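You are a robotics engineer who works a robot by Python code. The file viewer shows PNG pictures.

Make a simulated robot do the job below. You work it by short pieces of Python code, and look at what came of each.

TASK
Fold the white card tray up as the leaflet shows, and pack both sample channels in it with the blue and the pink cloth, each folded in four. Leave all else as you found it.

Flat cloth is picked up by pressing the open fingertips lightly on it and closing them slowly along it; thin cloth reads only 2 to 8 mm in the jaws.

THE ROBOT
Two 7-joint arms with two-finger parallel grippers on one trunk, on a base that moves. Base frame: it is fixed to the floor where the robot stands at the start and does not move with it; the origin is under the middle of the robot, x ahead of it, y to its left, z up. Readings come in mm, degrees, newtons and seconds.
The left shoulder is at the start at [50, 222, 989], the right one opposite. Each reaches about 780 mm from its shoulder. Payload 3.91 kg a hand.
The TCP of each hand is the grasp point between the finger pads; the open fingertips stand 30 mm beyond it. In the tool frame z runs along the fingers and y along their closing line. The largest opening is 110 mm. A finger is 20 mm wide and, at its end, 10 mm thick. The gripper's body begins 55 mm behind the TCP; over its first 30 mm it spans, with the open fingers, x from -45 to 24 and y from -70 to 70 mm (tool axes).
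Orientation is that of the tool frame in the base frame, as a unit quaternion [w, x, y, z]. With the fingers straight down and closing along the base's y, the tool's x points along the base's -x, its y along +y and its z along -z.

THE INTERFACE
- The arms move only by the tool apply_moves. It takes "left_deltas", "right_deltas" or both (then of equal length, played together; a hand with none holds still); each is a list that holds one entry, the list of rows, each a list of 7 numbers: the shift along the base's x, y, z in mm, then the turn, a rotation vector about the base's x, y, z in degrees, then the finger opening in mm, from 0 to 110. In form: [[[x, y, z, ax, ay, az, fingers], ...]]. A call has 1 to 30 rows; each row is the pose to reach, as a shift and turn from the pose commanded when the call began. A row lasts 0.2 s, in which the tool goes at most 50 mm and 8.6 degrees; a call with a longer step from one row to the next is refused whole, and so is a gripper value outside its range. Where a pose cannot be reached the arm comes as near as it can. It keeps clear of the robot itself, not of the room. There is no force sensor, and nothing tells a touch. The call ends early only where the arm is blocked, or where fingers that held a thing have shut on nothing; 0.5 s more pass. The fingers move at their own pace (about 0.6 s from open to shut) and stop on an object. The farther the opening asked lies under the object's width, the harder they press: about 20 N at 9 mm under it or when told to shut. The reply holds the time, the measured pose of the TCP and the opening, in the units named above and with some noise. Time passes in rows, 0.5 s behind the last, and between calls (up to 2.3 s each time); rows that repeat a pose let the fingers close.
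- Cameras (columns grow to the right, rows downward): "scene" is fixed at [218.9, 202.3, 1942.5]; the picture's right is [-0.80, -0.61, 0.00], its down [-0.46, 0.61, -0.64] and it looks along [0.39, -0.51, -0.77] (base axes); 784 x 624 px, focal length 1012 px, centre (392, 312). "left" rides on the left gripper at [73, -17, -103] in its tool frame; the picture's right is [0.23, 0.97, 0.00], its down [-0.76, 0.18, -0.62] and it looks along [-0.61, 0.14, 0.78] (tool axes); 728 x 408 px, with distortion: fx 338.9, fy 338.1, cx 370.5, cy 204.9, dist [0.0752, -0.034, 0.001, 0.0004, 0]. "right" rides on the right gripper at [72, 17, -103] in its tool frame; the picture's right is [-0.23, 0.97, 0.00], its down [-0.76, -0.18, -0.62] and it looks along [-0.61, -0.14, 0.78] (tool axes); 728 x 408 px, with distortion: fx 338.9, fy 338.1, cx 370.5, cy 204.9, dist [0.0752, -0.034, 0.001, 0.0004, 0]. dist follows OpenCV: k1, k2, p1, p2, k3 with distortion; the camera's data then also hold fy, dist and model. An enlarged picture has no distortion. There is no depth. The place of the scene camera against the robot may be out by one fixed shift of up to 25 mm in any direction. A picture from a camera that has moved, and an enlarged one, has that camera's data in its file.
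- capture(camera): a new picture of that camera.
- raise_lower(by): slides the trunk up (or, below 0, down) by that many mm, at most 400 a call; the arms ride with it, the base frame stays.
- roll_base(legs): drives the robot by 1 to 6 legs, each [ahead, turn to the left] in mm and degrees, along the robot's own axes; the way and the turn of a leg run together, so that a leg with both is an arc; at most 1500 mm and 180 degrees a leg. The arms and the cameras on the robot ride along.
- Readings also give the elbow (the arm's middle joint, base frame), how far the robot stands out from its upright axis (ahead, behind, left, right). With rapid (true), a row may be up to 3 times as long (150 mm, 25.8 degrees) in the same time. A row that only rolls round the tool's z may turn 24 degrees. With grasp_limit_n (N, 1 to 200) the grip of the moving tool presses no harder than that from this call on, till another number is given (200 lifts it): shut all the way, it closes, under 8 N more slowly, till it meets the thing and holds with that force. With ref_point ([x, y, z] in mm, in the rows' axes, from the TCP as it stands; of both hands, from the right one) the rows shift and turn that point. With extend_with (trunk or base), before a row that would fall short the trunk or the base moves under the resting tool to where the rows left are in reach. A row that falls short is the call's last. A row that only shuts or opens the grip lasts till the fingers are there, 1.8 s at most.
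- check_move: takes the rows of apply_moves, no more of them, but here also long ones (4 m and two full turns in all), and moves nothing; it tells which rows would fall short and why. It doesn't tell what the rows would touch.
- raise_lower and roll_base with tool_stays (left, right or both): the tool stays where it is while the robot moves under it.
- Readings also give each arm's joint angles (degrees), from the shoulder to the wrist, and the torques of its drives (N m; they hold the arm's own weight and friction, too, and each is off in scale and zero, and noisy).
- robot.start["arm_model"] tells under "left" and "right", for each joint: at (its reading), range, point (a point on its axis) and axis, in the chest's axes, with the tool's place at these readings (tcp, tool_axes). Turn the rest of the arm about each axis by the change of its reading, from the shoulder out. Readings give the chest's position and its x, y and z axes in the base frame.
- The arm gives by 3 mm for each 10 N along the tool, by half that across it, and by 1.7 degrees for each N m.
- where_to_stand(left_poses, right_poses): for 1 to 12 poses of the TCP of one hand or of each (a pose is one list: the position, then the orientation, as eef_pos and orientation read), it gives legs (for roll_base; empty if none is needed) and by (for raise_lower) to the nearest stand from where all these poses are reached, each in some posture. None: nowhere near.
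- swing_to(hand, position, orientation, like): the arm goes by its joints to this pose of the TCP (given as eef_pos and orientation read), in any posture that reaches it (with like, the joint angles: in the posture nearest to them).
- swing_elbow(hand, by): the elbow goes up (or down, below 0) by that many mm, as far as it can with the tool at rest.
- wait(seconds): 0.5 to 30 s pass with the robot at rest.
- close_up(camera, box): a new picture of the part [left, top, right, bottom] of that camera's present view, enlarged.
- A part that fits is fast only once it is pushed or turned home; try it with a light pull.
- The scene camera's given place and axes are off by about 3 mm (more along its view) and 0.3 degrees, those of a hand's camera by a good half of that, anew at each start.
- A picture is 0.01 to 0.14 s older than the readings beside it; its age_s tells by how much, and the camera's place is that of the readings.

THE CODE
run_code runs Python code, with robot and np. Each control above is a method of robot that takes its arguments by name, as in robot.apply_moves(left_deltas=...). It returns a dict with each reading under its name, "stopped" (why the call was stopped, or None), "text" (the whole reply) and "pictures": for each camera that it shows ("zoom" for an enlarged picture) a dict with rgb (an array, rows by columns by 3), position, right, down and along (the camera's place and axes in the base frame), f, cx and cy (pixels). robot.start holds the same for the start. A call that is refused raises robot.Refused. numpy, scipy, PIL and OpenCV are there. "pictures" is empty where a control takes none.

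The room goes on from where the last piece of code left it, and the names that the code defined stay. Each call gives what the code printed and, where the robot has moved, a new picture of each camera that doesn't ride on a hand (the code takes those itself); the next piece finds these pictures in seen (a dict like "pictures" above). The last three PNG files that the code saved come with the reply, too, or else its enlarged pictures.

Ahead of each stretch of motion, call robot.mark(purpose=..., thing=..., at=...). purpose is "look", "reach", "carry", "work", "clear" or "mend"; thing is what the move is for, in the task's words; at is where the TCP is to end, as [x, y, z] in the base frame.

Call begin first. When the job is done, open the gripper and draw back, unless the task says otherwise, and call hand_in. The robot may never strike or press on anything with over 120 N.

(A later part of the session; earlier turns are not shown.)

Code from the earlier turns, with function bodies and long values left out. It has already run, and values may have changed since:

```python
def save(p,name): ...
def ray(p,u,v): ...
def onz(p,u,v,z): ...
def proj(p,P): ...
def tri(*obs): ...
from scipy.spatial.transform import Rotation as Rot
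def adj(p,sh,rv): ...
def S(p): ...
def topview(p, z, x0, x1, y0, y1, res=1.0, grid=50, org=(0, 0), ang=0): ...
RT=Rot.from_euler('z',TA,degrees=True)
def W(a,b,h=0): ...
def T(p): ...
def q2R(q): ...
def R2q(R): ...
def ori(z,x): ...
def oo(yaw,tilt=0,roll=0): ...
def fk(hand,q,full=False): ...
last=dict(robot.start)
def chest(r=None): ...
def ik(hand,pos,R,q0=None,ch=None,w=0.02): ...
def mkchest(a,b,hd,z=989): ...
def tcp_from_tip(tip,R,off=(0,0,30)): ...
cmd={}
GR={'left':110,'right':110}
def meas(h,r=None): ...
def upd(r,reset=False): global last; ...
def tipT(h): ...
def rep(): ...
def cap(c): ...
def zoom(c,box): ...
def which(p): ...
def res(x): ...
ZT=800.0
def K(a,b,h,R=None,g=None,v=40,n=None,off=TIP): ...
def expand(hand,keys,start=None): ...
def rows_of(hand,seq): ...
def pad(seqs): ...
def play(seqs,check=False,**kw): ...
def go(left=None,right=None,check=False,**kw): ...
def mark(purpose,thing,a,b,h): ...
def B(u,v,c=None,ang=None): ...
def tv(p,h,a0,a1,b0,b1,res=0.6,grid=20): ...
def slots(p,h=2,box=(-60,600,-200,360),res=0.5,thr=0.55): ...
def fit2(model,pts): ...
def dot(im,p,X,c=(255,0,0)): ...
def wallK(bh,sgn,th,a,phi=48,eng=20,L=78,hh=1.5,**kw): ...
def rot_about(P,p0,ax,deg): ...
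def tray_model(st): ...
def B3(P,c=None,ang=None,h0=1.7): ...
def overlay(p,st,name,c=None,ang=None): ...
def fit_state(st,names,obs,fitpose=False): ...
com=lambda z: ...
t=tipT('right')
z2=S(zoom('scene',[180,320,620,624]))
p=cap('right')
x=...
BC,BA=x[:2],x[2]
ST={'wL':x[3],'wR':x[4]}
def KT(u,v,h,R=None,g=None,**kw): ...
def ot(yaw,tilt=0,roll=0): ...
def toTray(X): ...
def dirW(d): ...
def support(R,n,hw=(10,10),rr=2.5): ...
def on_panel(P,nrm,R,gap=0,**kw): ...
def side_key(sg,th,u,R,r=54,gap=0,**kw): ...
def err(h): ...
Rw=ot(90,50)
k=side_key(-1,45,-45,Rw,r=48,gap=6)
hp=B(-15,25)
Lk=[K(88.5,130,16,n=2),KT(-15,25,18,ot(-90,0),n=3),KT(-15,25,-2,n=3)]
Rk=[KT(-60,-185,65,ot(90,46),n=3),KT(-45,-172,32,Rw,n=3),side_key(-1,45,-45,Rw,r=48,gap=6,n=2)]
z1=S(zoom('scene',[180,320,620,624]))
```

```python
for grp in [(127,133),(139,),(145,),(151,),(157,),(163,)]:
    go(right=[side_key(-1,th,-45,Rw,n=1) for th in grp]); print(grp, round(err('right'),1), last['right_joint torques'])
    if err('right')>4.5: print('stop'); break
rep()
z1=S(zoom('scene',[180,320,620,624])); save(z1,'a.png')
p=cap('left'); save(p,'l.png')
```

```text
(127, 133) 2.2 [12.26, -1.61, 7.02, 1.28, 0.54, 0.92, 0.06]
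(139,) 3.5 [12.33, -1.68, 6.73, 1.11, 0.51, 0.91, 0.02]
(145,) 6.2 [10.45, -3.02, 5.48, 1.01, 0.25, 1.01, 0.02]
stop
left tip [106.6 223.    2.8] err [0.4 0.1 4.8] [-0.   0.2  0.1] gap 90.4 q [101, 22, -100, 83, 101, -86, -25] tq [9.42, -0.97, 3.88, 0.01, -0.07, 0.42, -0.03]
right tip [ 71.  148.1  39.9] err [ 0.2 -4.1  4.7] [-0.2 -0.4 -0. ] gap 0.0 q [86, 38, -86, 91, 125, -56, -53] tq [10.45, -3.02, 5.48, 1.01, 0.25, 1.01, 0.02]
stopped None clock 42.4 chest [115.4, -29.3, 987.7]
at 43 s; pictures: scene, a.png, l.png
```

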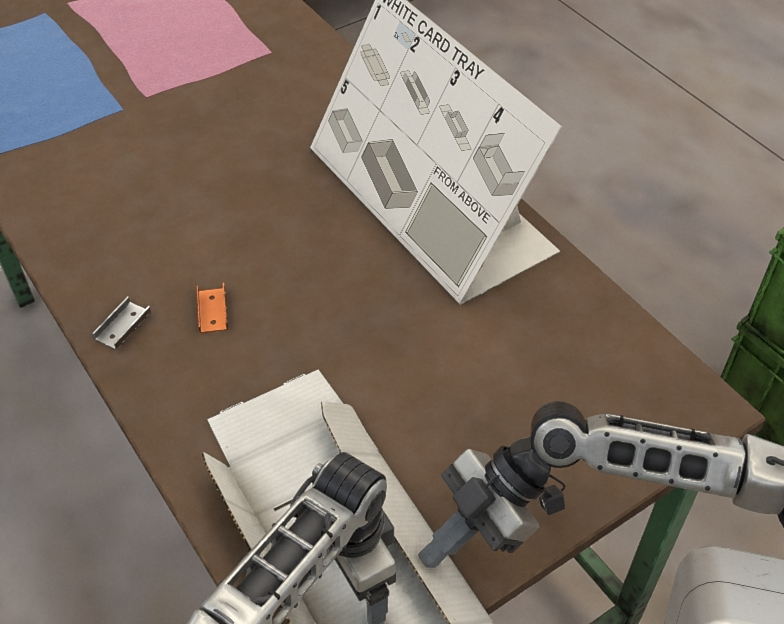

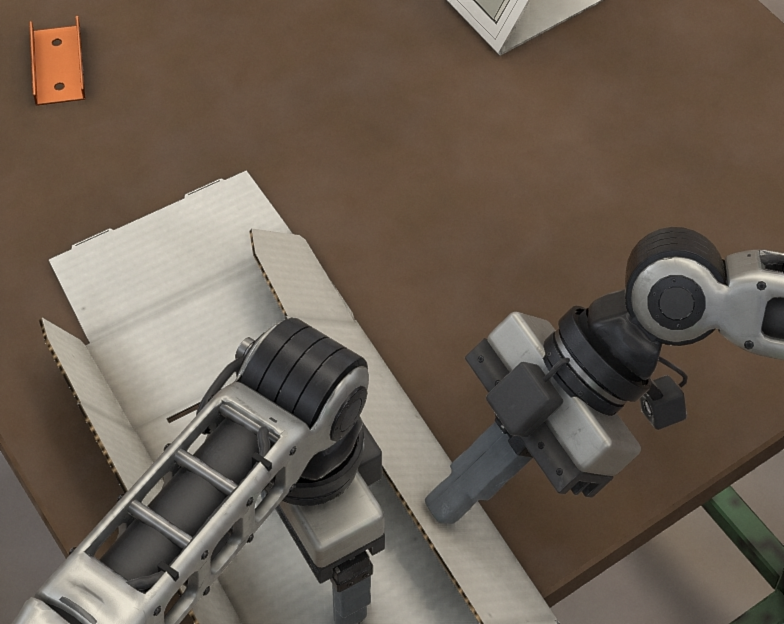

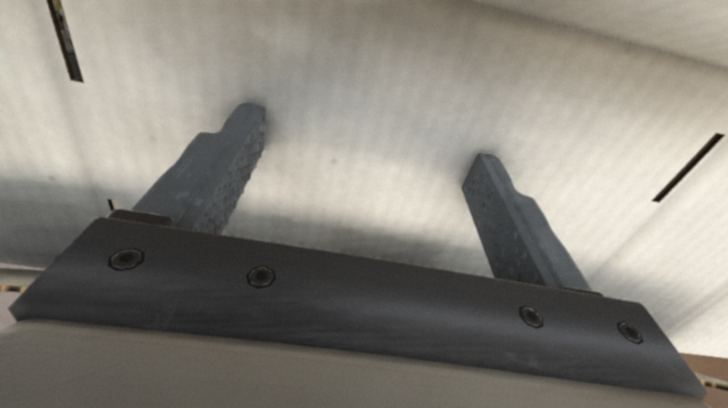

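```python
mark('clear','white card tray',60,-20,140)
go(right=[side_key(-1,th,-45,Rw,n=1) for th in (125,100)]+[KT(-45,-125,85,n=1),KT(-45,-165,115,ot(90,46),n=2)])
z2=S(zoom('scene',[180,320,620,624])); save(z2,'b.png'); print(slots(z2))
c0,a0_=BC.copy(),BA; c1,a1=np.array([60.,150.]),91.0
Lk=[]
for s_ in np.linspace(0,1,15)[1:]:
    e=s_*s_*(3-2*s_)*0.35+s_*0.65
    an=a0_+(a1-a0_)*e; c=c0+(c1-c0)*e
    Lk.append(K(*B(-15,25,c,an),-0.5,oo(-90+an,0),n=1))
Rk=[K(-20,-130,120,oo(90,42),n=14)]
go(left=Lk,right=Rk,check=True)
```

```text
[]
14 rows; every row is in reach
at 44 s; pictures: scene, b.png
```

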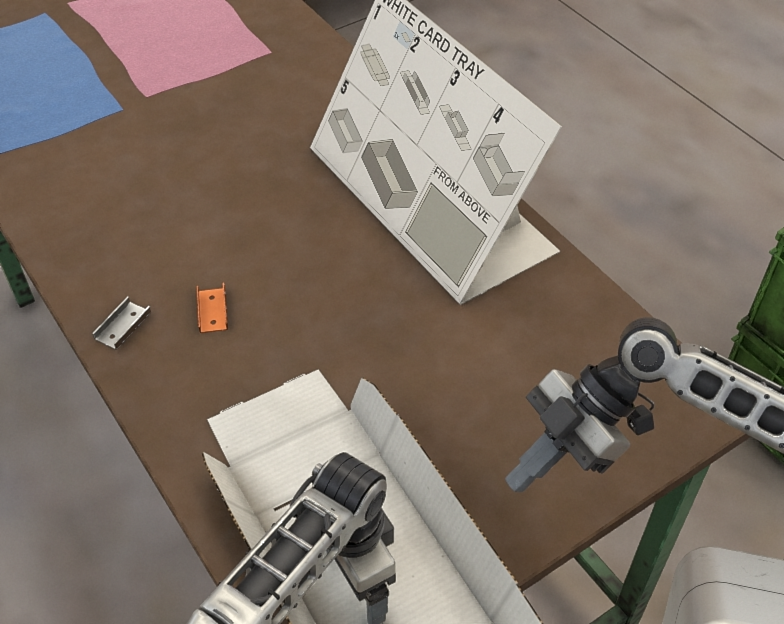

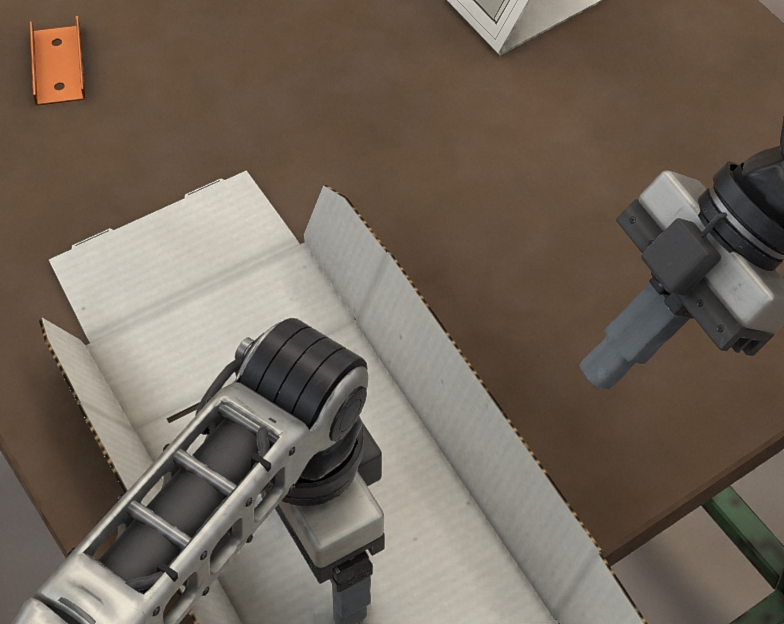

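```python
x=fit_state({'wL':66,'wR':60},['wL','wR'],[(z2,'fF',1,50,260),(z2,'fF',2,247,171),(z2,'sF1',1,168,420),(z2,'eFL',3,41,319),(z2,'eFR',3,325,185),(z2,'wR',2,607,563)],True)
ST={'wL':x[3],'wR':x[4]}
c1=np.array([60.,130.]); Lk=[]
for s_ in np.linspace(0,1,15)[1:]:
    e=s_*s_*(3-2*s_)*0.35+s_*0.65
    an=a0_+(a1-a0_)*e; c=c0+(c1-c0)*e
    Lk.append(K(*B(-15,25,c,an),-0.5,oo(-90+an,0),n=1))
Rk=[K(10,-130,120,oo(90,42),n=14)]
mark('carry','white card tray',*B(-15,25,c1,a1),30)
go(left=Lk,right=Rk); rep()
BC,BA=c1,a1
z2=S(zoom('scene',[330,370,650,624])); overlay(z2,ST,'b.png'); print(slots(z2))
pl=cap('left'); overlay(pl,ST,'l.png'); pr=cap('right'); overlay(pr,ST,'r.png')
```

```text
pose [118.  199.2  -4.9] {'wL': np.float64(64.5), 'wR': np.float64(67.8)} res [-0.  1.  2.  2. -0.  3. -0. -0.  4.  2. -4. -5.]
left tip [ 35.4 114.4   2.9] err [ 0.2 -0.2  3.4] [ 0.   0.  -0.5] gap 90.1 q [105, 5, -104, 81, 107, -81, 84] tq [9.78, 0.84, 3.9, -0.43, 0.0, 0.13, 0.19]
right tip [   9.9 -129.9  119.2] err [-0.1  0.  -0.8] [ 0.1 -0.1  0.1] gap 0.0 q [97, 62, -82, 75, 132, -98, -78] tq [11.14, -0.7, 6.48, -0.31, 0.53, 0.17, 0.06]
stopped None clock 47.6 chest [116.2, -29.1, 989.2]
[[ 61.85943604 -18.50497437]
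 [-21.13244629  24.27944946]]
at 48 s; pictures: scene, b.png, l.png, r.png
```

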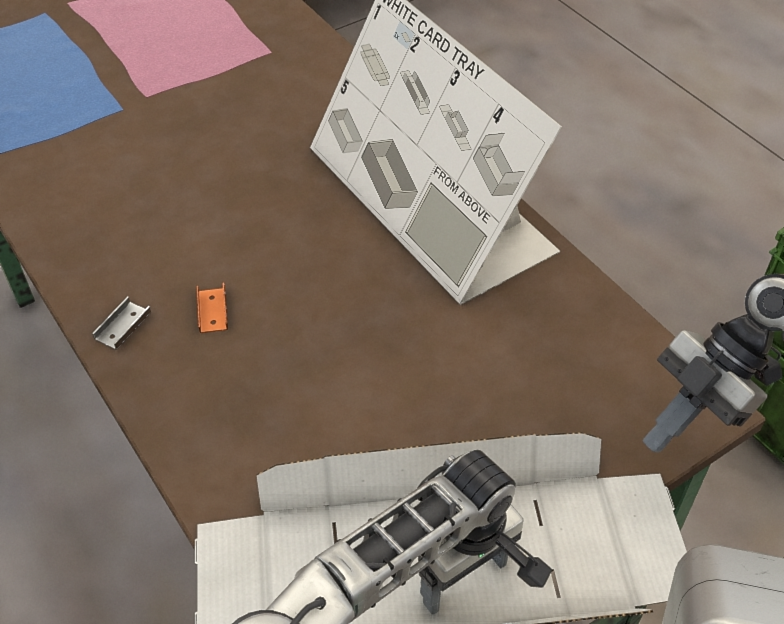

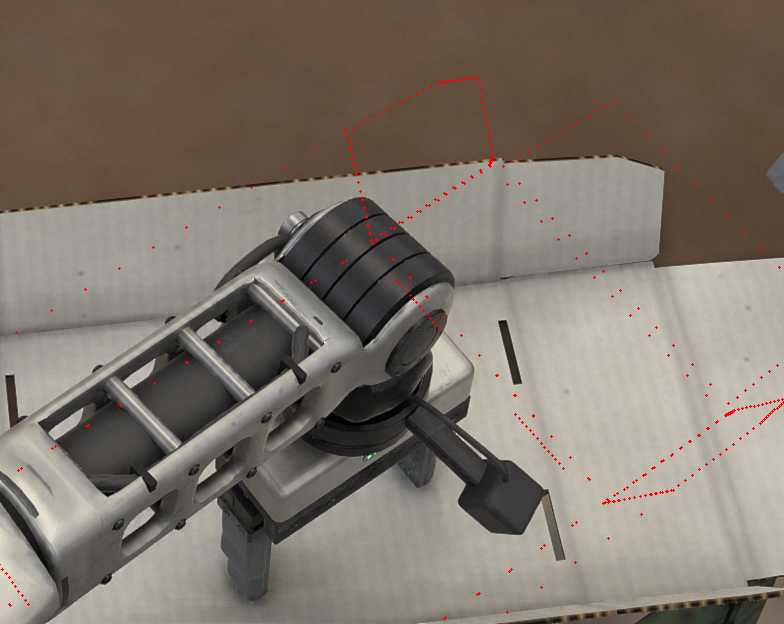

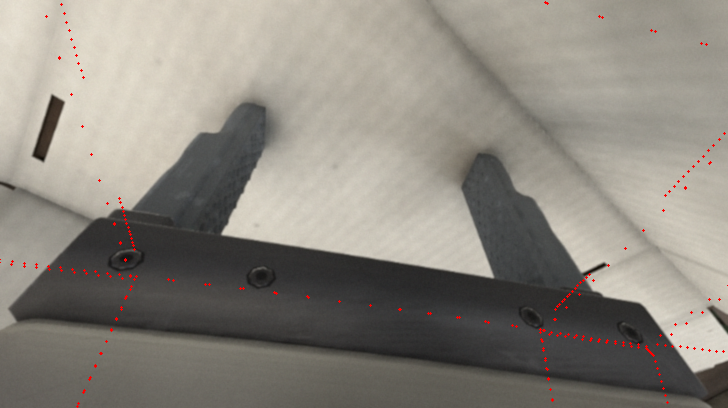

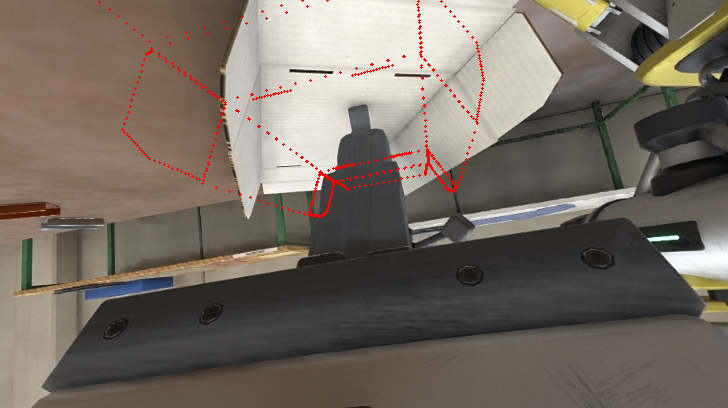

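```python
BC,BA=np.array([79.,116.]),62.7
P=S(seen['scene'])
x=fit_state(ST,['wL','wR'],[(z2,'sN-1',1,503,321),(z2,'sN-1',0,517,384),(z2,'sN1',1,561,560),(z2,'eNR',3,663,171),(z2,'wR',2,500,160),(P,'fF',2,197,525),(P,'fN',2,660,475),(P,'eFR',3,258,476),(pr,'eNL',3,562,74)],True)
BC,BA=x[:2],x[2]; ST={'wL':x[3],'wR':x[4]}
overlay(z2,ST,'b.png'); overlay(pr,ST,'r.png')
print(toTray(meas('left')[0]))
```

```text
pose [ 77.2 117.4  62.8] {'wL': np.float64(70.6), 'wR': np.float64(69.6)} res [-1.  1.  0.  0. -1. -0.  1. -1.  2. -1.  0.  1. -0. -1. -2.  0.  1.  2.]
[-21.80881445  35.7855277   32.9       ]
at 48 s; pictures: b.png, r.png
```

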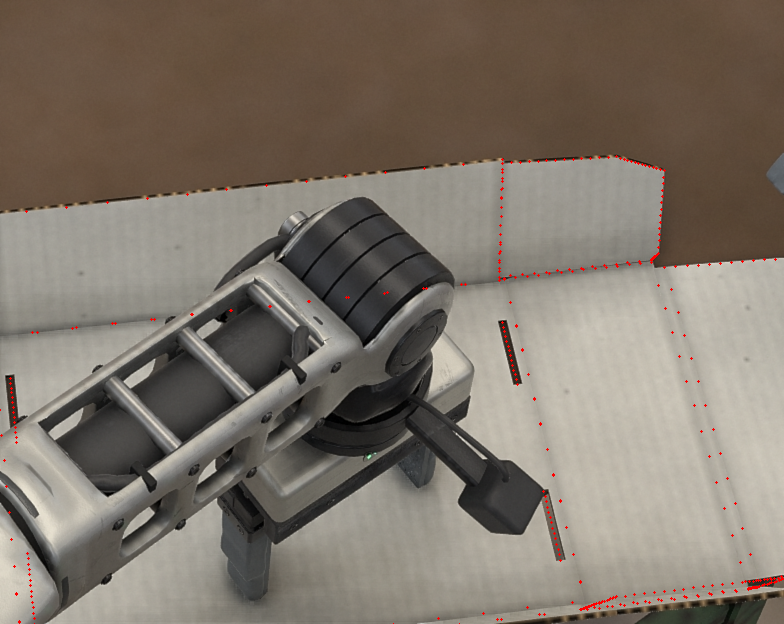

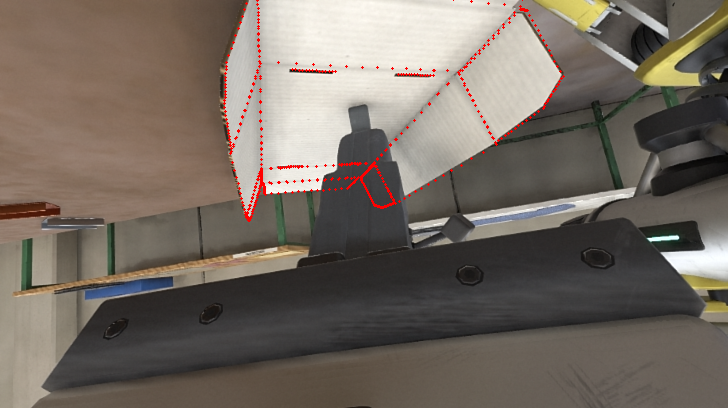

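```python
c0,a0_=BC.copy(),BA; c1,a1=np.array([61.,128.]),90.0
Lp=toTray(meas('left')[0])[:2]; Lyaw=1.0-BA
def KB(u,v,h,c,an,R,**kw): return K(*B(u,v,c,an),h,R,**kw)
Rk=[KT(-275,80,70,ot(5,42),n=4),KT(-262,112,25,ot(0,42),n=2),KT(-255,103,-5,n=2)]
mark('reach','white card tray',*B(-275,103),17)
go(right=Rk)
Lk=[];Rk=[]
for s_ in np.linspace(0,1,8)[1:]:
    an=a0_+(a1-a0_)*s_; c=c0+(c1-c0)*s_
    Lk.append(KB(*Lp,0.5,c,an,oo(Lyaw+an,0),n=1)); Rk.append(KB(-255,95.5,-5,c,an,oo(an,42),n=1))
Lk.append(KB(*Lp,-1.5,c1,a1,None,n=1))
mark('carry','white card tray',*B(-275,95,c1,a1),17)
go(left=Lk,right=Rk); rep()
BC,BA=c1,a1
z2=S(zoom('scene',[330,370,650,624])); overlay(z2,ST,'b.png'); print(slots(z2))
pl=cap('left'); overlay(pl,ST,'l.png'); pr=cap('right'); overlay(pr,ST,'r.png')
```

```text
left tip [ 26.  105.9   2.8] err [ 0.7 -0.4  4.3] [ 0.2 -0.2  0.1] gap 90.1 q [107, 3, -106, 81, 110, -79, 112] tq [8.26, 0.16, 3.64, -0.24, 0.11, 0.32, -0.08]
right tip [ -34.7 -126.4   -3.8] err [-0.2  0.6  1.2] [-0.  -0.   0.1] gap 0.0 q [86, 73, -90, 90, 131, -82, -88] tq [9.61, 1.8, 6.76, 0.38, 0.62, 0.21, 0.06]
stopped None clock 52.3 chest [116.2, -28.9, 988.8]
[]
at 52 s; pictures: scene, b.png, l.png, r.png
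```

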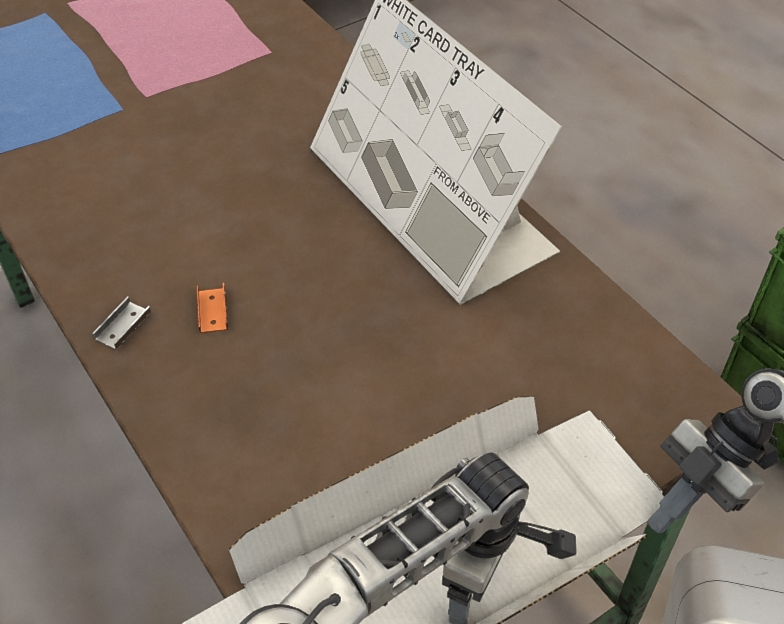

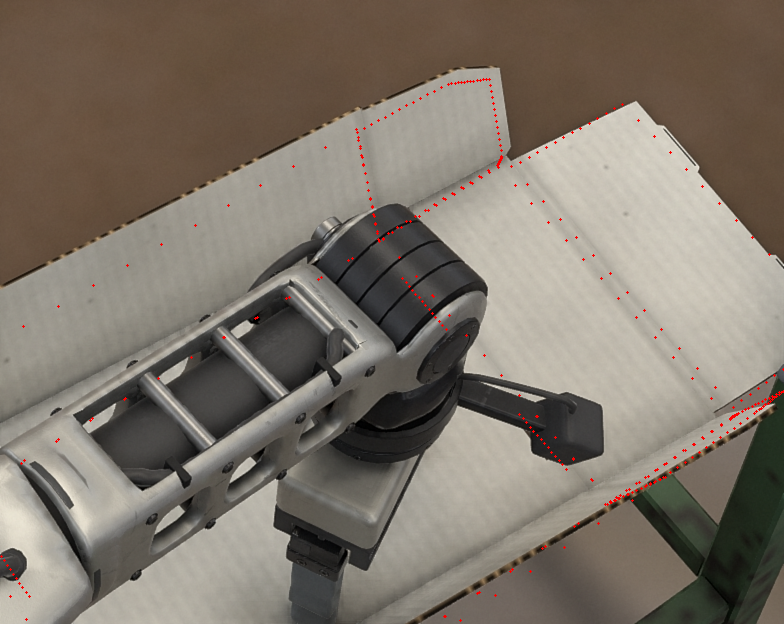

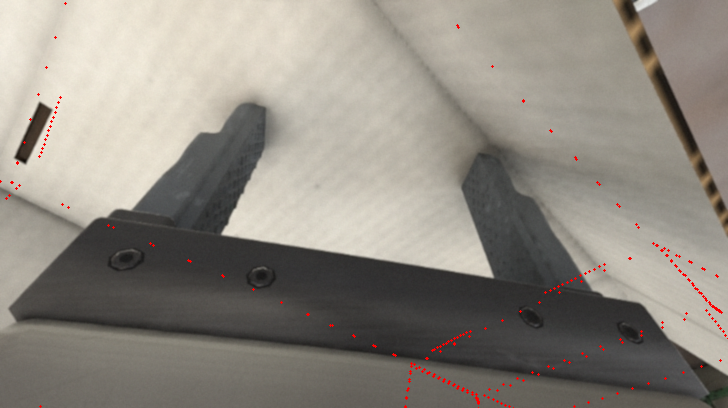

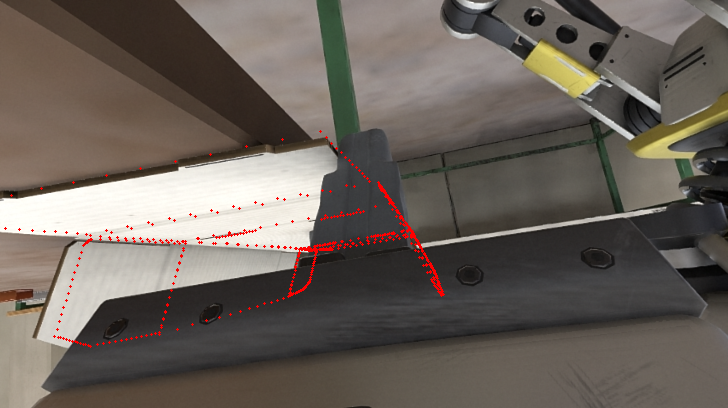

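```python
P=S(seen['scene'])
x=fit_state(ST,['wL','wR'],[(z2,'fN',2,636,101),(z2,'eNR',3,499,69),(z2,'wR',2,356,108),(P,'eFR',3,230,550),(pl,'sN-1',0,46,105),(pl,'sN-1',1,21,162),(pr,'eNR',3,37,336),(z2,'N',1,716,412),(z2,'eNL',4,774,406)],True)
BC,BA=x[:2],x[2]; ST={'wL':x[3],'wR':x[4]}
overlay(z2,ST,'b.png'); overlay(pl,ST,'l.png')
print(toTray(meas('left')[0]))
def ear_key(eg,sg,th,eps,R,t=35,s=55,gap=0,**kw):
    a=np.radians(th); e=np.radians(eps)
    H=np.array([eg*131.5,sg*(90.5+t*np.cos(a)),1.5+t*np.sin(a)]); nin=np.array([0,-sg*np.sin(a),np.cos(a)]); uu=np.array([eg,0,0.])
    return on_panel(H+s*(np.cos(e)*uu+np.sin(e)*nin),np.sin(e)*uu-np.cos(e)*nin,R,gap,**kw)
for e in (0,30,60,90,110,132): print(e,toTray(ear_key(-1,1,67,e,ot(0,42))['p']).round(0))
```

```text
pose [ 72.5 124.1  87.9] {'wL': np.float64(65.6), 'wR': np.float64(68.2)} res [ -5.  -4.  -4.  -3.   3.   3.   3.  11.  -5.  -4.  -1.  -4.  -5.   3.
   9.   1. -20.  12.]
[-19.94742198  45.84317417  32.8       ]
0 [-186.  117.   28.]
30 [-186.   90.   40.]
60 [-169.   66.   50.]
90 [-139.   54.   55.]
110 [-121.   54.   55.]
132 [-102.   61.   52.]
at 52 s; pictures: b.png, l.png
```

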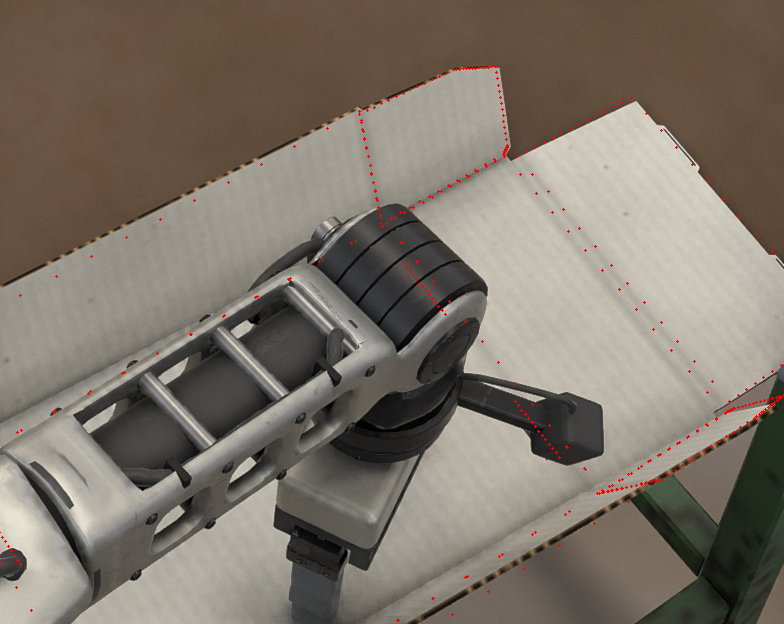

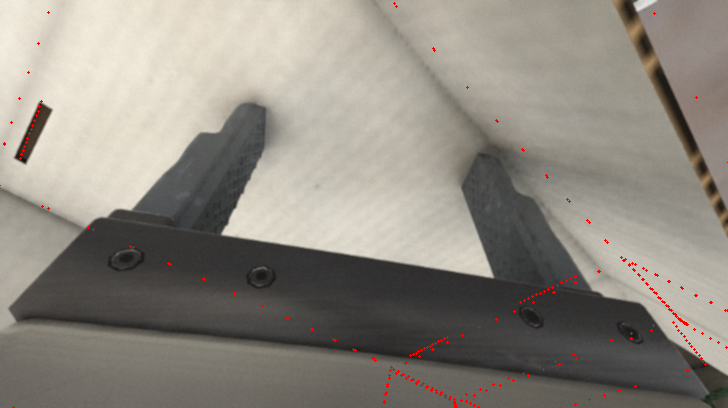

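```python
x=fit_state(ST,['wL','wR'],[(z2,'fN',2,636,101),(z2,'eNR',3,499,69),(z2,'wR',2,356,108),(P,'eFR',3,230,550),(pl,'sN-1',0,46,105),(pl,'sN-1',1,21,162),(pr,'eNR',3,37,336),(z2,'N',1,716,412),(z2,'eNL',3,776,406)],True)
BC,BA=x[:2],x[2]; ST={'wL':x[3],'wR':x[4]}
overlay(z2,ST,'b.png'); overlay(pl,ST,'l.png')
print(toTray(meas('left')[0]), toTray(W(*tipT('right'))))
Re=ot(0,42)
def ear_stroke(eg,sg,th,R): return [ear_key(eg,sg,th,e,R,n=1) for e in (5,22,40,58,76,94,110,123,133)]
Rk=[KT(-250,125,10,Re,n=2),KT(-215,142,28,n=2),KT(-186,135,28,n=1)]+ear_stroke(-1,1,67,Re)
go(right=Rk,check=True)
```

```text
pose [ 78.4 126.5  86.3] {'wL': np.float64(63.6), 'wR': np.float64(69.3)} res [-2. -0. -2. -2.  3.  1. -1.  3. -1.  3. -0.  0. -3.  4.  1.  7.  1. -0.]
[-24.10610768  50.94065376  32.8       ] [-259.76477992   96.31011855   -3.7966684 ]
14 rows; every row is in reach
at 52 s; pictures: scene, b.png, l.png
```

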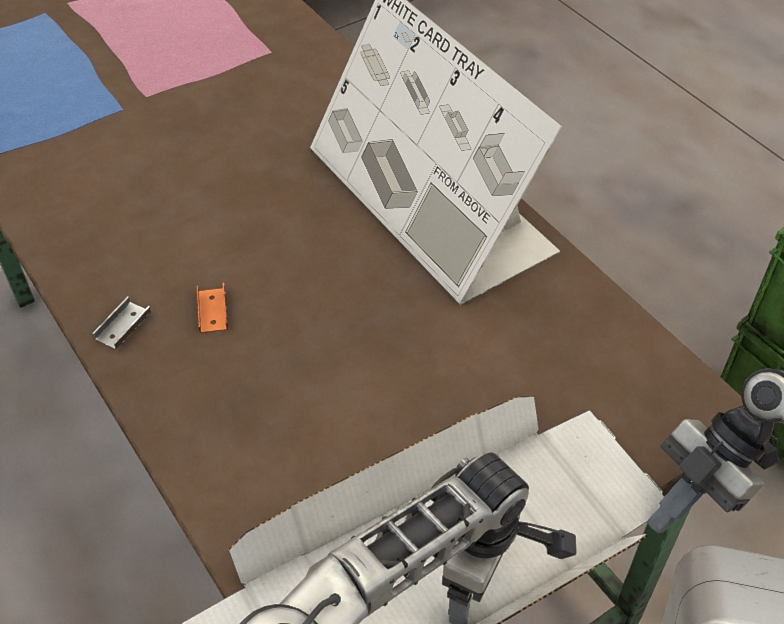

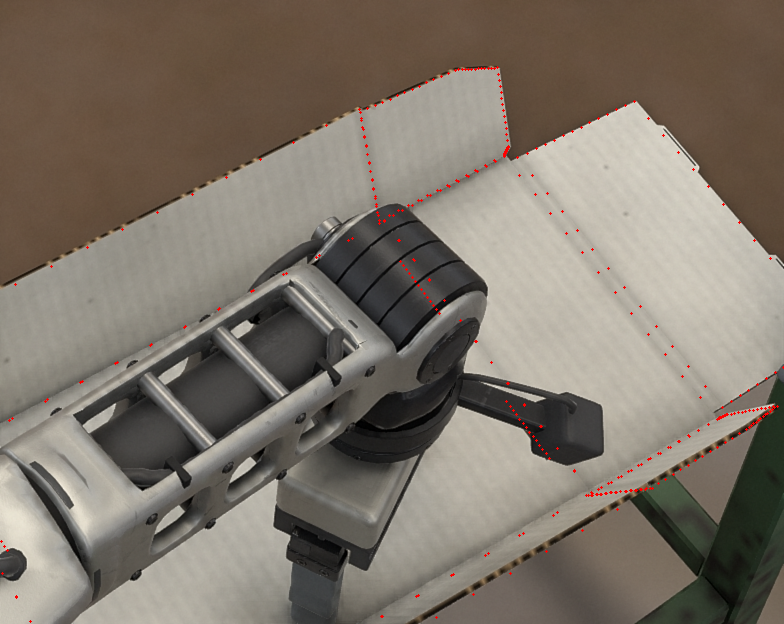

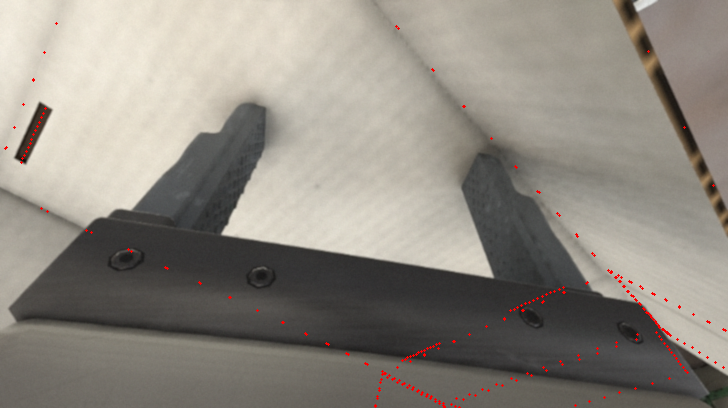

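```python
from scipy.spatial import cKDTree
def boxpts(x0,x1,y0,y1,z0,z1,d=5):
    g=[np.linspace(a,b,max(2,int(np.ceil((b-a)/d))+1)) for a,b in((x0,x1),(y0,y1),(z0,z1))]
    P=np.stack(np.meshgrid(*g,indexing='ij'),-1).reshape(-1,3)
    m=np.any(np.isclose(P,[x0,y0,z0])|np.isclose(P,[x1,y1,z1]),1); return P[m]
def body_pts(hand):
    s=-1 if hand=='left' else 1
    cyl=np.array([[45*np.cos(t),45*np.sin(t),z] for t in np.linspace(0,6.28,30) for z in np.arange(-235,-108,8)])
    return np.concatenate([boxpts(-24,24,-70,70,-110,-55,7),boxpts(-45,-24,-24,24,-85,-65,7),boxpts(-62,-24,-24,24,-120,-80,7),cyl,boxpts(58,100,s*17-20,s*17+20,-135,-88,7)])
BODY={h:body_pts(h) for h in('left','right')}
def finger_pts(g):
    f=np.concatenate([boxpts(-10,10,0,10,8,30,3),boxpts(-10,10,0,15,-25,8,4),boxpts(-11,11,0,19,-55,-25,5)])+[0,g/2,0]
    return np.concatenate([f,f*[1,-1,1]])
def cloud(hand,p,R,g,part='all'):
    P={'all':np.concatenate([BODY[hand],finger_pts(g)]),'body':BODY[hand],'fingers':finger_pts(g)}[part]
    return R.apply(P)+p
def panel_pts(P,d=4):
    out=[]; c=P.mean(0)
    for i in range(len(P)):
        a,b=P[i],P[(i+1)%len(P)]; n=int(max(np.linalg.norm(a-c),np.linalg.norm(b-c))/d)+2; m=int(np.linalg.norm(a-b)/d)+2
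        for s_ in np.linspace(0,1,n): out.append(c+s_*(np.linspace(a,b,max(2,int(m*s_)+1))-c))
    return np.concatenate(out)
def tray_cloud(st,skip=()):
    return np.concatenate([panel_pts(P) for k,P in tray_model(st).items() if k[0]!='s' and k not in skip])
def clear(left=None,right=None,st=None,skip=('base',),part='body'):
    seqs={h:(expand(h,k) if k else [(*cmd[h],GR[h])]) for h,k in(('left',left),('right',right))}
    seqs,n=pad(seqs); tt=cKDTree(tray_cloud(st,skip)) if st is not None else None
    hh=[];tb={'left':[],'right':[]};tr={'left':[],'right':[]}
    for i in range(n):
        c={h:cloud(h,*seqs[h][i]) for h in seqs}
        hh.append(int(cKDTree(c['left']).query(c['right'])[0].min()))
        for h in seqs:
            b=cloud(h,*seqs[h][i],'body'); tb[h].append(int(b[:,2].min()-ZT))
            if tt is not None: tr[h].append(int(tt.query(toTray(cloud(h,*seqs[h][i],part)))[0].min()))
    print('hand-hand',hh)
    for h,k in(('left',left),('right',right)):
        if k: print(h,'body height',min(tb[h]),part+'-tray',tr[h])
clear(right=Rk,st=ST)
Rk2=[KT(-150,50,55,n=2),KT(-205,25,52,n=2),KT(-243,-30,45,n=2),KT(-243,-120,36,n=2),KT(-215,-144,30,n=1),KT(-186,-137,28,n=1)]+ear_stroke(-1,-1,69,Re)
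clear(right=Rk+Rk2,st={**ST,'eNL':66})
```

```text
hand-hand [174, 167, 148, 129, 105, 106, 103, 93, 76, 57, 39, 29, 23, 18]
right body height 23 body-tray [58, 63, 66, 64, 45, 48, 53, 54, 51, 48, 42, 38, 36, 33]
hand-hand [174, 167, 148, 129, 105, 106, 103, 93, 76, 57, 39, 29, 23, 18, 33, 51, 77, 104, 127, 153, 175, 199, 191, 163, 151, 141, 127, 109, 89, 71, 60, 56, 50]
right body height 23 body-tray [58, 63, 66, 75, 64, 64, 66, 65, 59, 51, 40, 30, 21, 14, 32, 49, 67, 89, 93, 94, 90, 85, 64, 43, 46, 51, 52, 49, 44, 38, 33, 31, 29]
at 52 s; pictures: none, as the robot has not moved
```

```python
Re=ot(0,48)
Rk=[KT(-250,125,10,ot(0,44),n=2),KT(-215,142,28,Re,n=2),KT(-186,135,28,n=1)]+ear_stroke(-1,1,65,Re)
clear(right=Rk,st=ST)
mark('work','white card tray',*B(-125,62),72)
go(right=Rk); rep()
z1=S(zoom('scene',[400,370,720,624])); overlay(z1,{**ST,'eNL':133},'a.png')
pl=cap('left'); save(pl,'l.png'); pr=cap('right'); overlay(pr,{**ST,'eNL':133},'r.png')
```

```text
hand-hand [176, 167, 148, 129, 108, 107, 103, 93, 76, 57, 39, 28, 24, 21]
right body height 20 body-tray [57, 62, 62, 66, 45, 47, 52, 52, 48, 43, 37, 32, 29, 26]
left tip [ 26.  105.9   2.8] err [ 0.7 -0.4  4.3] [ 0.2 -0.2  0.1] gap 90.1 q [107, 3, -106, 81, 110, -79, 112] tq [8.59, -0.17, 3.53, -0.21, 0.07, 0.34, -0.04]
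right tip [ 8.6 30.6 53.4] err [-0.   0.1  0.7] [ 0.  -0.  -0.2] gap 0.0 q [92, 60, -91, 102, 133, -64, -63] tq [10.02, 0.96, 6.7, -0.32, 0.48, 0.24, -0.03]
stopped None clock 55.9 chest [116.2, -28.9, 989.3]
at 56 s; pictures: scene, a.png, l.png, r.png
```

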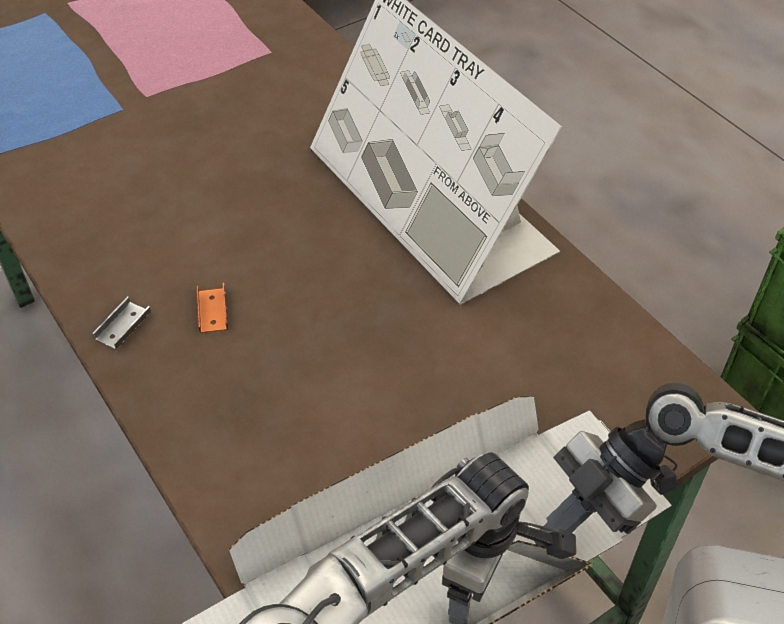

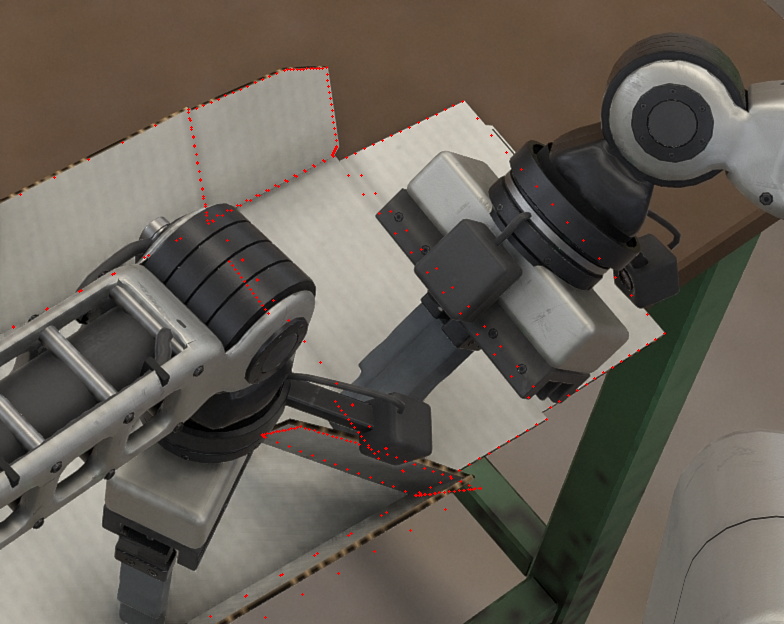

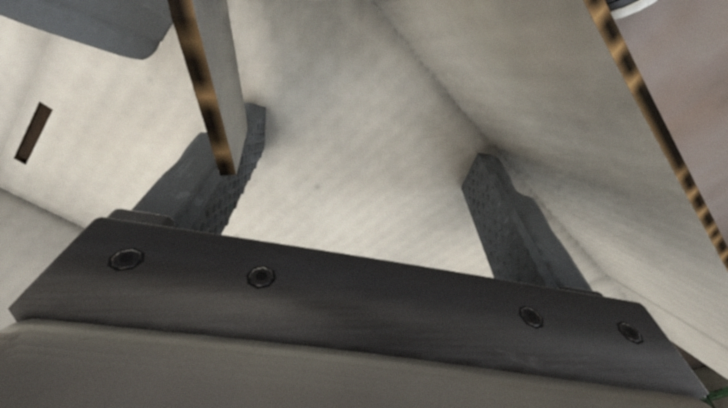

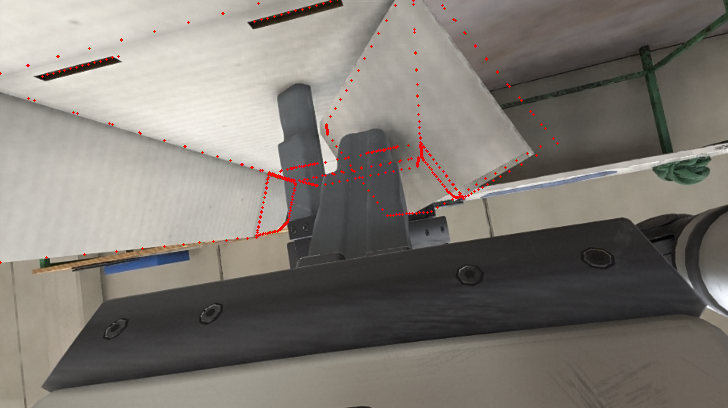

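```python
x=fit_state({**ST,'eNL':130},['wL','eNL'],[(pr,'wL',2,535,153),(pr,'eNL',2,322,122),(z1,'eNL',3,288,421),(z1,'wL',2,473,477)],False)
```

```text
pose [ 78.4 126.5  86.2] {'wL': np.float64(68.9), 'eNL': np.float64(134.2)} res [ 2.  3.  2.  4.  1. -0. -1. -3.]
at 56 s; pictures: none, as the robot has not moved
```

```python
Rk2=[KT(-150,50,55,n=2),KT(-205,25,52,n=2),KT(-243,-30,45,n=2),KT(-243,-120,36,n=2),KT(-215,-144,30,n=1),KT(-186,-137,28,n=1)]
mark('reach','white card tray',*B(-208,-137),48)
go(right=Rk2)
z1=S(zoom('scene',[400,370,720,624])); save(z1,'a.png'); pr=cap('right'); 
mark('work','white card tray',*B(-125,-62),72)
go(right=ear_stroke(-1,-1,70,Re)); rep()
z2=S(zoom('scene',[400,370,720,624])); overlay(z2,{**ST,'eNL':66,'eNR':133},'b.png')
overlay(pr,{**ST,'eNL':66},'r.png')
```

```text
left tip [ 26.  105.9   2.8] err [ 0.7 -0.4  4.3] [ 0.2 -0.2  0.1] gap 90.1 q [108, 2, -106, 81, 110, -78, 112] tq [8.79, 0.07, 3.61, -0.18, 0.02, 0.38, -0.06]
right tip [ 71.2 -30.7  62.3] err [-59.2 -52.8  12. ] [0. 0. 0.] gap 0.0 q [90, 52, -86, 77, 135, -78, -74] tq [12.6, 1.08, 7.0, -0.44, 0.54, 0.31, 0.04]
stopped None clock 60.8 chest [116.3, -28.9, 989.3]
at 61 s; pictures: scene, a.png, b.png, r.png
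```

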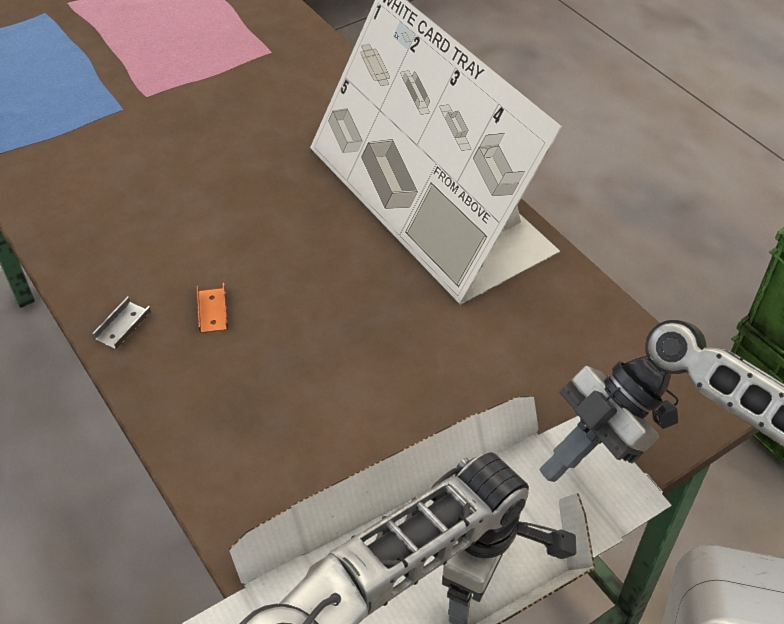

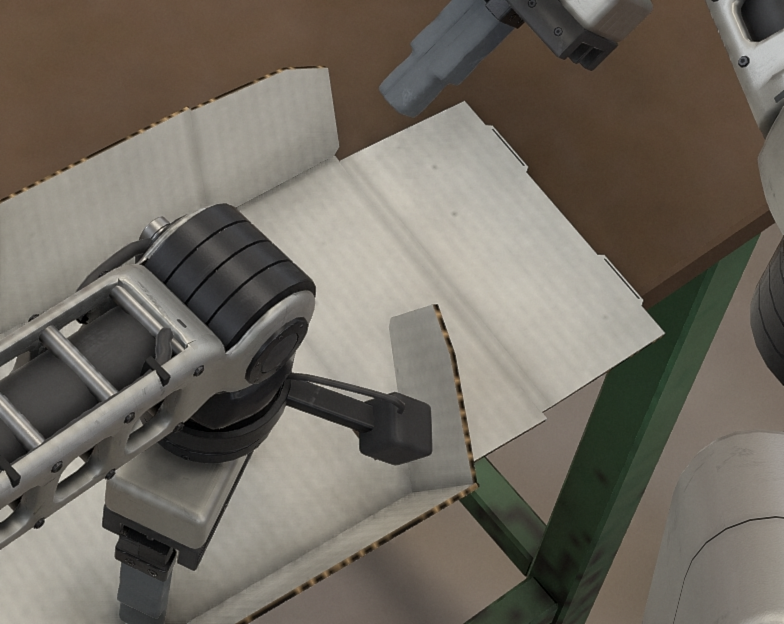

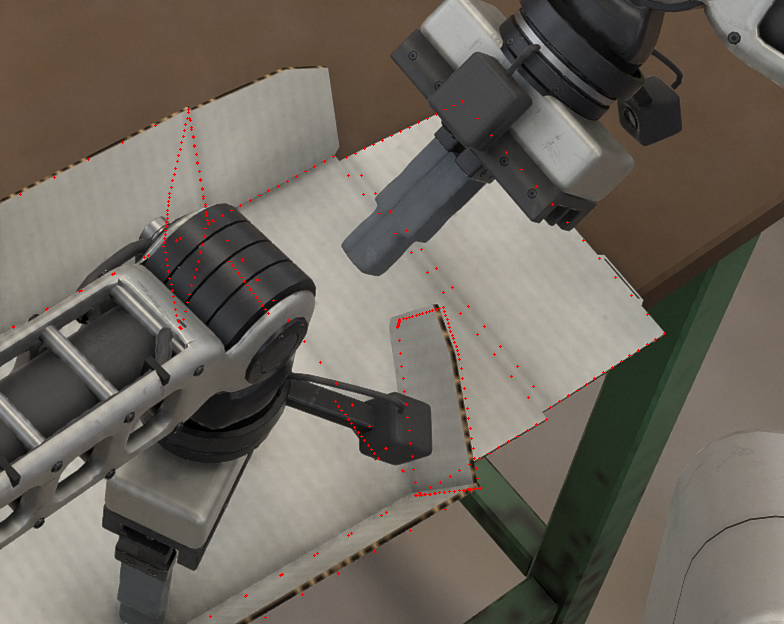

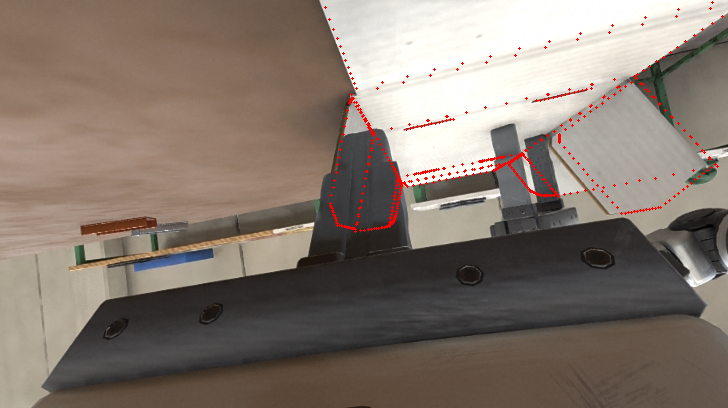

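```python
print(last['text'][:400])
cmd['right']=meas('right')
def play(seqs,check=False,tol=14,force=False,**kw):
    seqs,n=pad(seqs)
    idx=np.unique(np.round(np.linspace(0,n-1,min(n,30))).astype(int))
    r=robot.check_move(**{h+'_deltas':[rows_of(h,[s[i] for i in idx])] for h,s in seqs.items()})
    if check: print(n,'rows;',r['text']); return r
    if 'every row is in reach' not in r['text'] and not force: raise RuntimeError(r['text'])
    for h,s in seqs.items():
        prev=cmd[h]
        for i,(p,R,g) in enumerate(s):
            d=np.linalg.norm(p-prev[0]); an=np.degrees((R*prev[1].inv()).magnitude())
            if d>49.9 or an>8.55: raise RuntimeError(f'{h} row {i}: step {d:.0f} mm {an:.1f} deg')
            prev=(p,R)
    m=int(np.ceil(n/30)); cuts=np.round(np.linspace(0,n,m+1)).astype(int)
    for i,j in zip(cuts[:-1],cuts[1:]):
        r=robot.apply_moves(**{h+'_deltas':[rows_of(h,s[i:j])] for h,s in seqs.items()},**kw)
        upd(r)
        for h,s in seqs.items(): cmd[h]=s[j-1][:2]; GR[h]=s[j-1][2]
        bad=[h for h in seqs if err(h)>tol]
        if r['stopped'] or bad:
            rep()
            for h in seqs:
                if r['stopped'] or h in bad: cmd[h]=meas(h)
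            raise RuntimeError('stopped or short: '+r['text'])
    return True
x=fit_state({**ST,'eNL':66},['wL','eNL'],[(pr,'wL',2,714,160),(pr,'eNL',3,610,213),(z1,'eNL',3,436,305),(z1,'wL',2,476,485),(z1,'eNL',2,391,319)],False)
ST['wL'],ST['eNL']=x[3],x[4]
Ra=oo(40,20)
def mix(R0,R1,s): return Rot.from_rotvec((R1*R0.inv()).as_rotvec()*s)*R0
Rk=[KT(-172,-60,90,mix(Re,Ra,0.5),n=3),KT(-188,-135,88,Ra,n=3),KT(-188,-147,62,n=1),KT(-188,-143,40,n=1)]
es=(5,22,40,58,76,94,110,123,133)
Rk+=[ear_key(-1,-1,71,e,mix(Ra,ot(-10,42),np.clip((e-15)/105,0,1)),t=38,n=1) for e in es]
go(right=Rk,check=True); clear(right=Rk,st=ST); clear(right=Rk[:4],st=ST,part='fingers')
```

```text
clock: 60.8
left_eef_pos: [473.7, -276.6, 832.8]
left_orientation: [0.002, -0.088, 0.996, 0.001]
left_finger_gap: 90.1
left_joint angles: [107.6, 2.5, -106.1, 81.2, 110.0, -78.5, 112.2]
left_joint torques: [8.79, 0.07, 3.61, -0.18, 0.02, 0.38, -0.06]
left_elbow: [515.0, 4.0, 1074.0]
right_eef_pos: [465.7, -441.1, 882.4]
right_orientation: [0.337, -0.511, 0.757, 0.228]
right_finger_gap: 0.0
right_j
pose [ 78.4 126.5  86.3] {'wL': np.float64(64.8), 'eNL': np.float64(68.3)} res [ 1.  7.  3.  1. -2.  0.  3. -0.  1.  1.]
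17 rows; every row is in reach
hand-hand [74, 88, 88, 92, 99, 109, 112, 109, 88, 81, 74, 67, 59, 50, 44, 41, 36]
right body height 73 body-tray [67, 72, 78, 84, 98, 99, 71, 51, 54, 59, 48, 43, 37, 30, 24, 23, 24]
hand-hand [74, 88, 88, 92, 99, 109, 112, 109]
right body height 88 fingers-tray [40, 61, 51, 30, 18, 17, 14, 1]
at 61 s; pictures: scene
```

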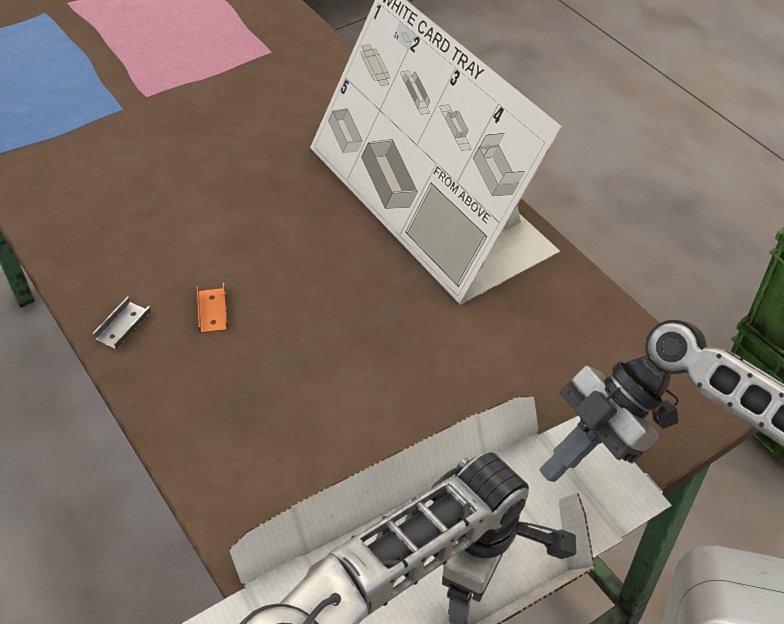

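```python
mark('mend','white card tray',*B(-188,-143),68)
go(right=Rk[:4])
mark('work','white card tray',*B(-125,-62),72)
go(right=[KT(-187,-128,38,n=1)]+Rk[4:]); rep()
z2=S(zoom('scene',[400,370,720,624])); overlay(z2,{**ST,'eNR':133},'b.png')
pr=cap('right'); overlay(pr,{**ST,'eNR':133},'r.png')
```

```text
Traceback (most recent call last):
  File "code49", line 3, in <module>
    go(right=Rk[:4])
    ~~^^^^^^^^^^^^^^
  File "code16", line 44, in go
    return play(seqs,check,**kw)
  File "code48", line 14, in play
    if d>49.9 or an>8.55: raise RuntimeError(f'{h} row {i}: step {d:.0f} mm {an:.1f} deg')
                          ^^^^^^^^^^^^^^^^^^^^^^^^^^^^^^^^^^^^^^^^^^^^^^^^^^^^^^^^^^^^^^^^
RuntimeError: right row 0: step 20 mm 8.9 deg
at 61 s; pictures: scene
```

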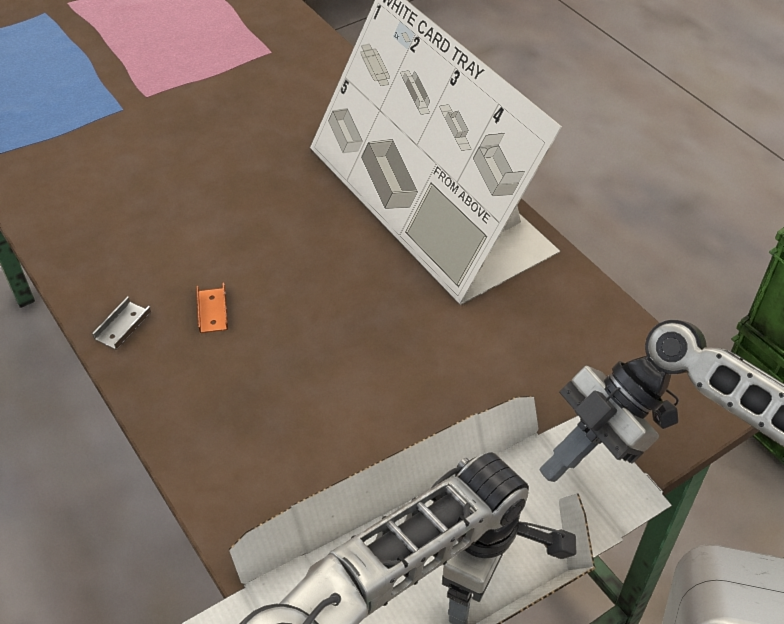

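```python
def expand(hand,keys,start=None):
    p,R,g=start or (*cmd[hand],GR[hand]); out=[]
    for k in keys:
        if isinstance(k,int): out+=[(p,R,g)]*k; continue
        R1=k['R'] if k['R'] is not None else R; g1=k['g'] if k['g'] is not None else g
        off=k['off']; t0=p+R.apply(off); t1=k['p']; p1=t1-R1.apply(off)
        rv=(R1*R.inv()).as_rotvec(); ang=np.degrees(np.linalg.norm(rv))
        need=max(1,int(np.ceil(max(np.linalg.norm(p1-p)/47,ang/8.45))))
        n=max(need,k['n'] or int(np.ceil(np.linalg.norm(t1-t0)/k['v'])))
        for i in range(1,n+1):
            s=i/n; Ri=Rot.from_rotvec(rv*s)*R
            out.append((t0+(t1-t0)*s-Ri.apply(off),Ri,g+(g1-g)*s))
        p,R,g=p1,R1,g1
    return out
go(right=Rk[:4])
mark('work','white card tray',*B(-125,-62),72)
go(right=[KT(-187,-128,38,n=1)]+Rk[4:]); rep()
z2=S(zoom('scene',[400,370,720,624])); overlay(z2,{**ST,'eNR':133},'b.png')
pr=cap('right'); overlay(pr,{**ST,'eNR':133},'r.png')
```

```text
left tip [ 26.  105.8   2.8] err [ 0.7 -0.5  4.3] [ 0.2 -0.2 -0. ] gap 90.1 q [108, 3, -106, 81, 110, -78, 112] tq [8.65, -0.22, 3.63, -0.43, 0.0, 0.41, -0.02]
right tip [130.6  21.9  52.5] err [ 0.1 -0.  -0.1] [-0.1 -0.2  0. ] gap 0.0 q [93, 41, -90, 74, 127, -68, -59] tq [15.04, 0.04, 7.18, 0.15, 0.5, 0.53, 0.04]
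stopped None clock 65.8 chest [116.2, -29.0, 989.4]
at 66 s; pictures: scene, b.png, r.png
```

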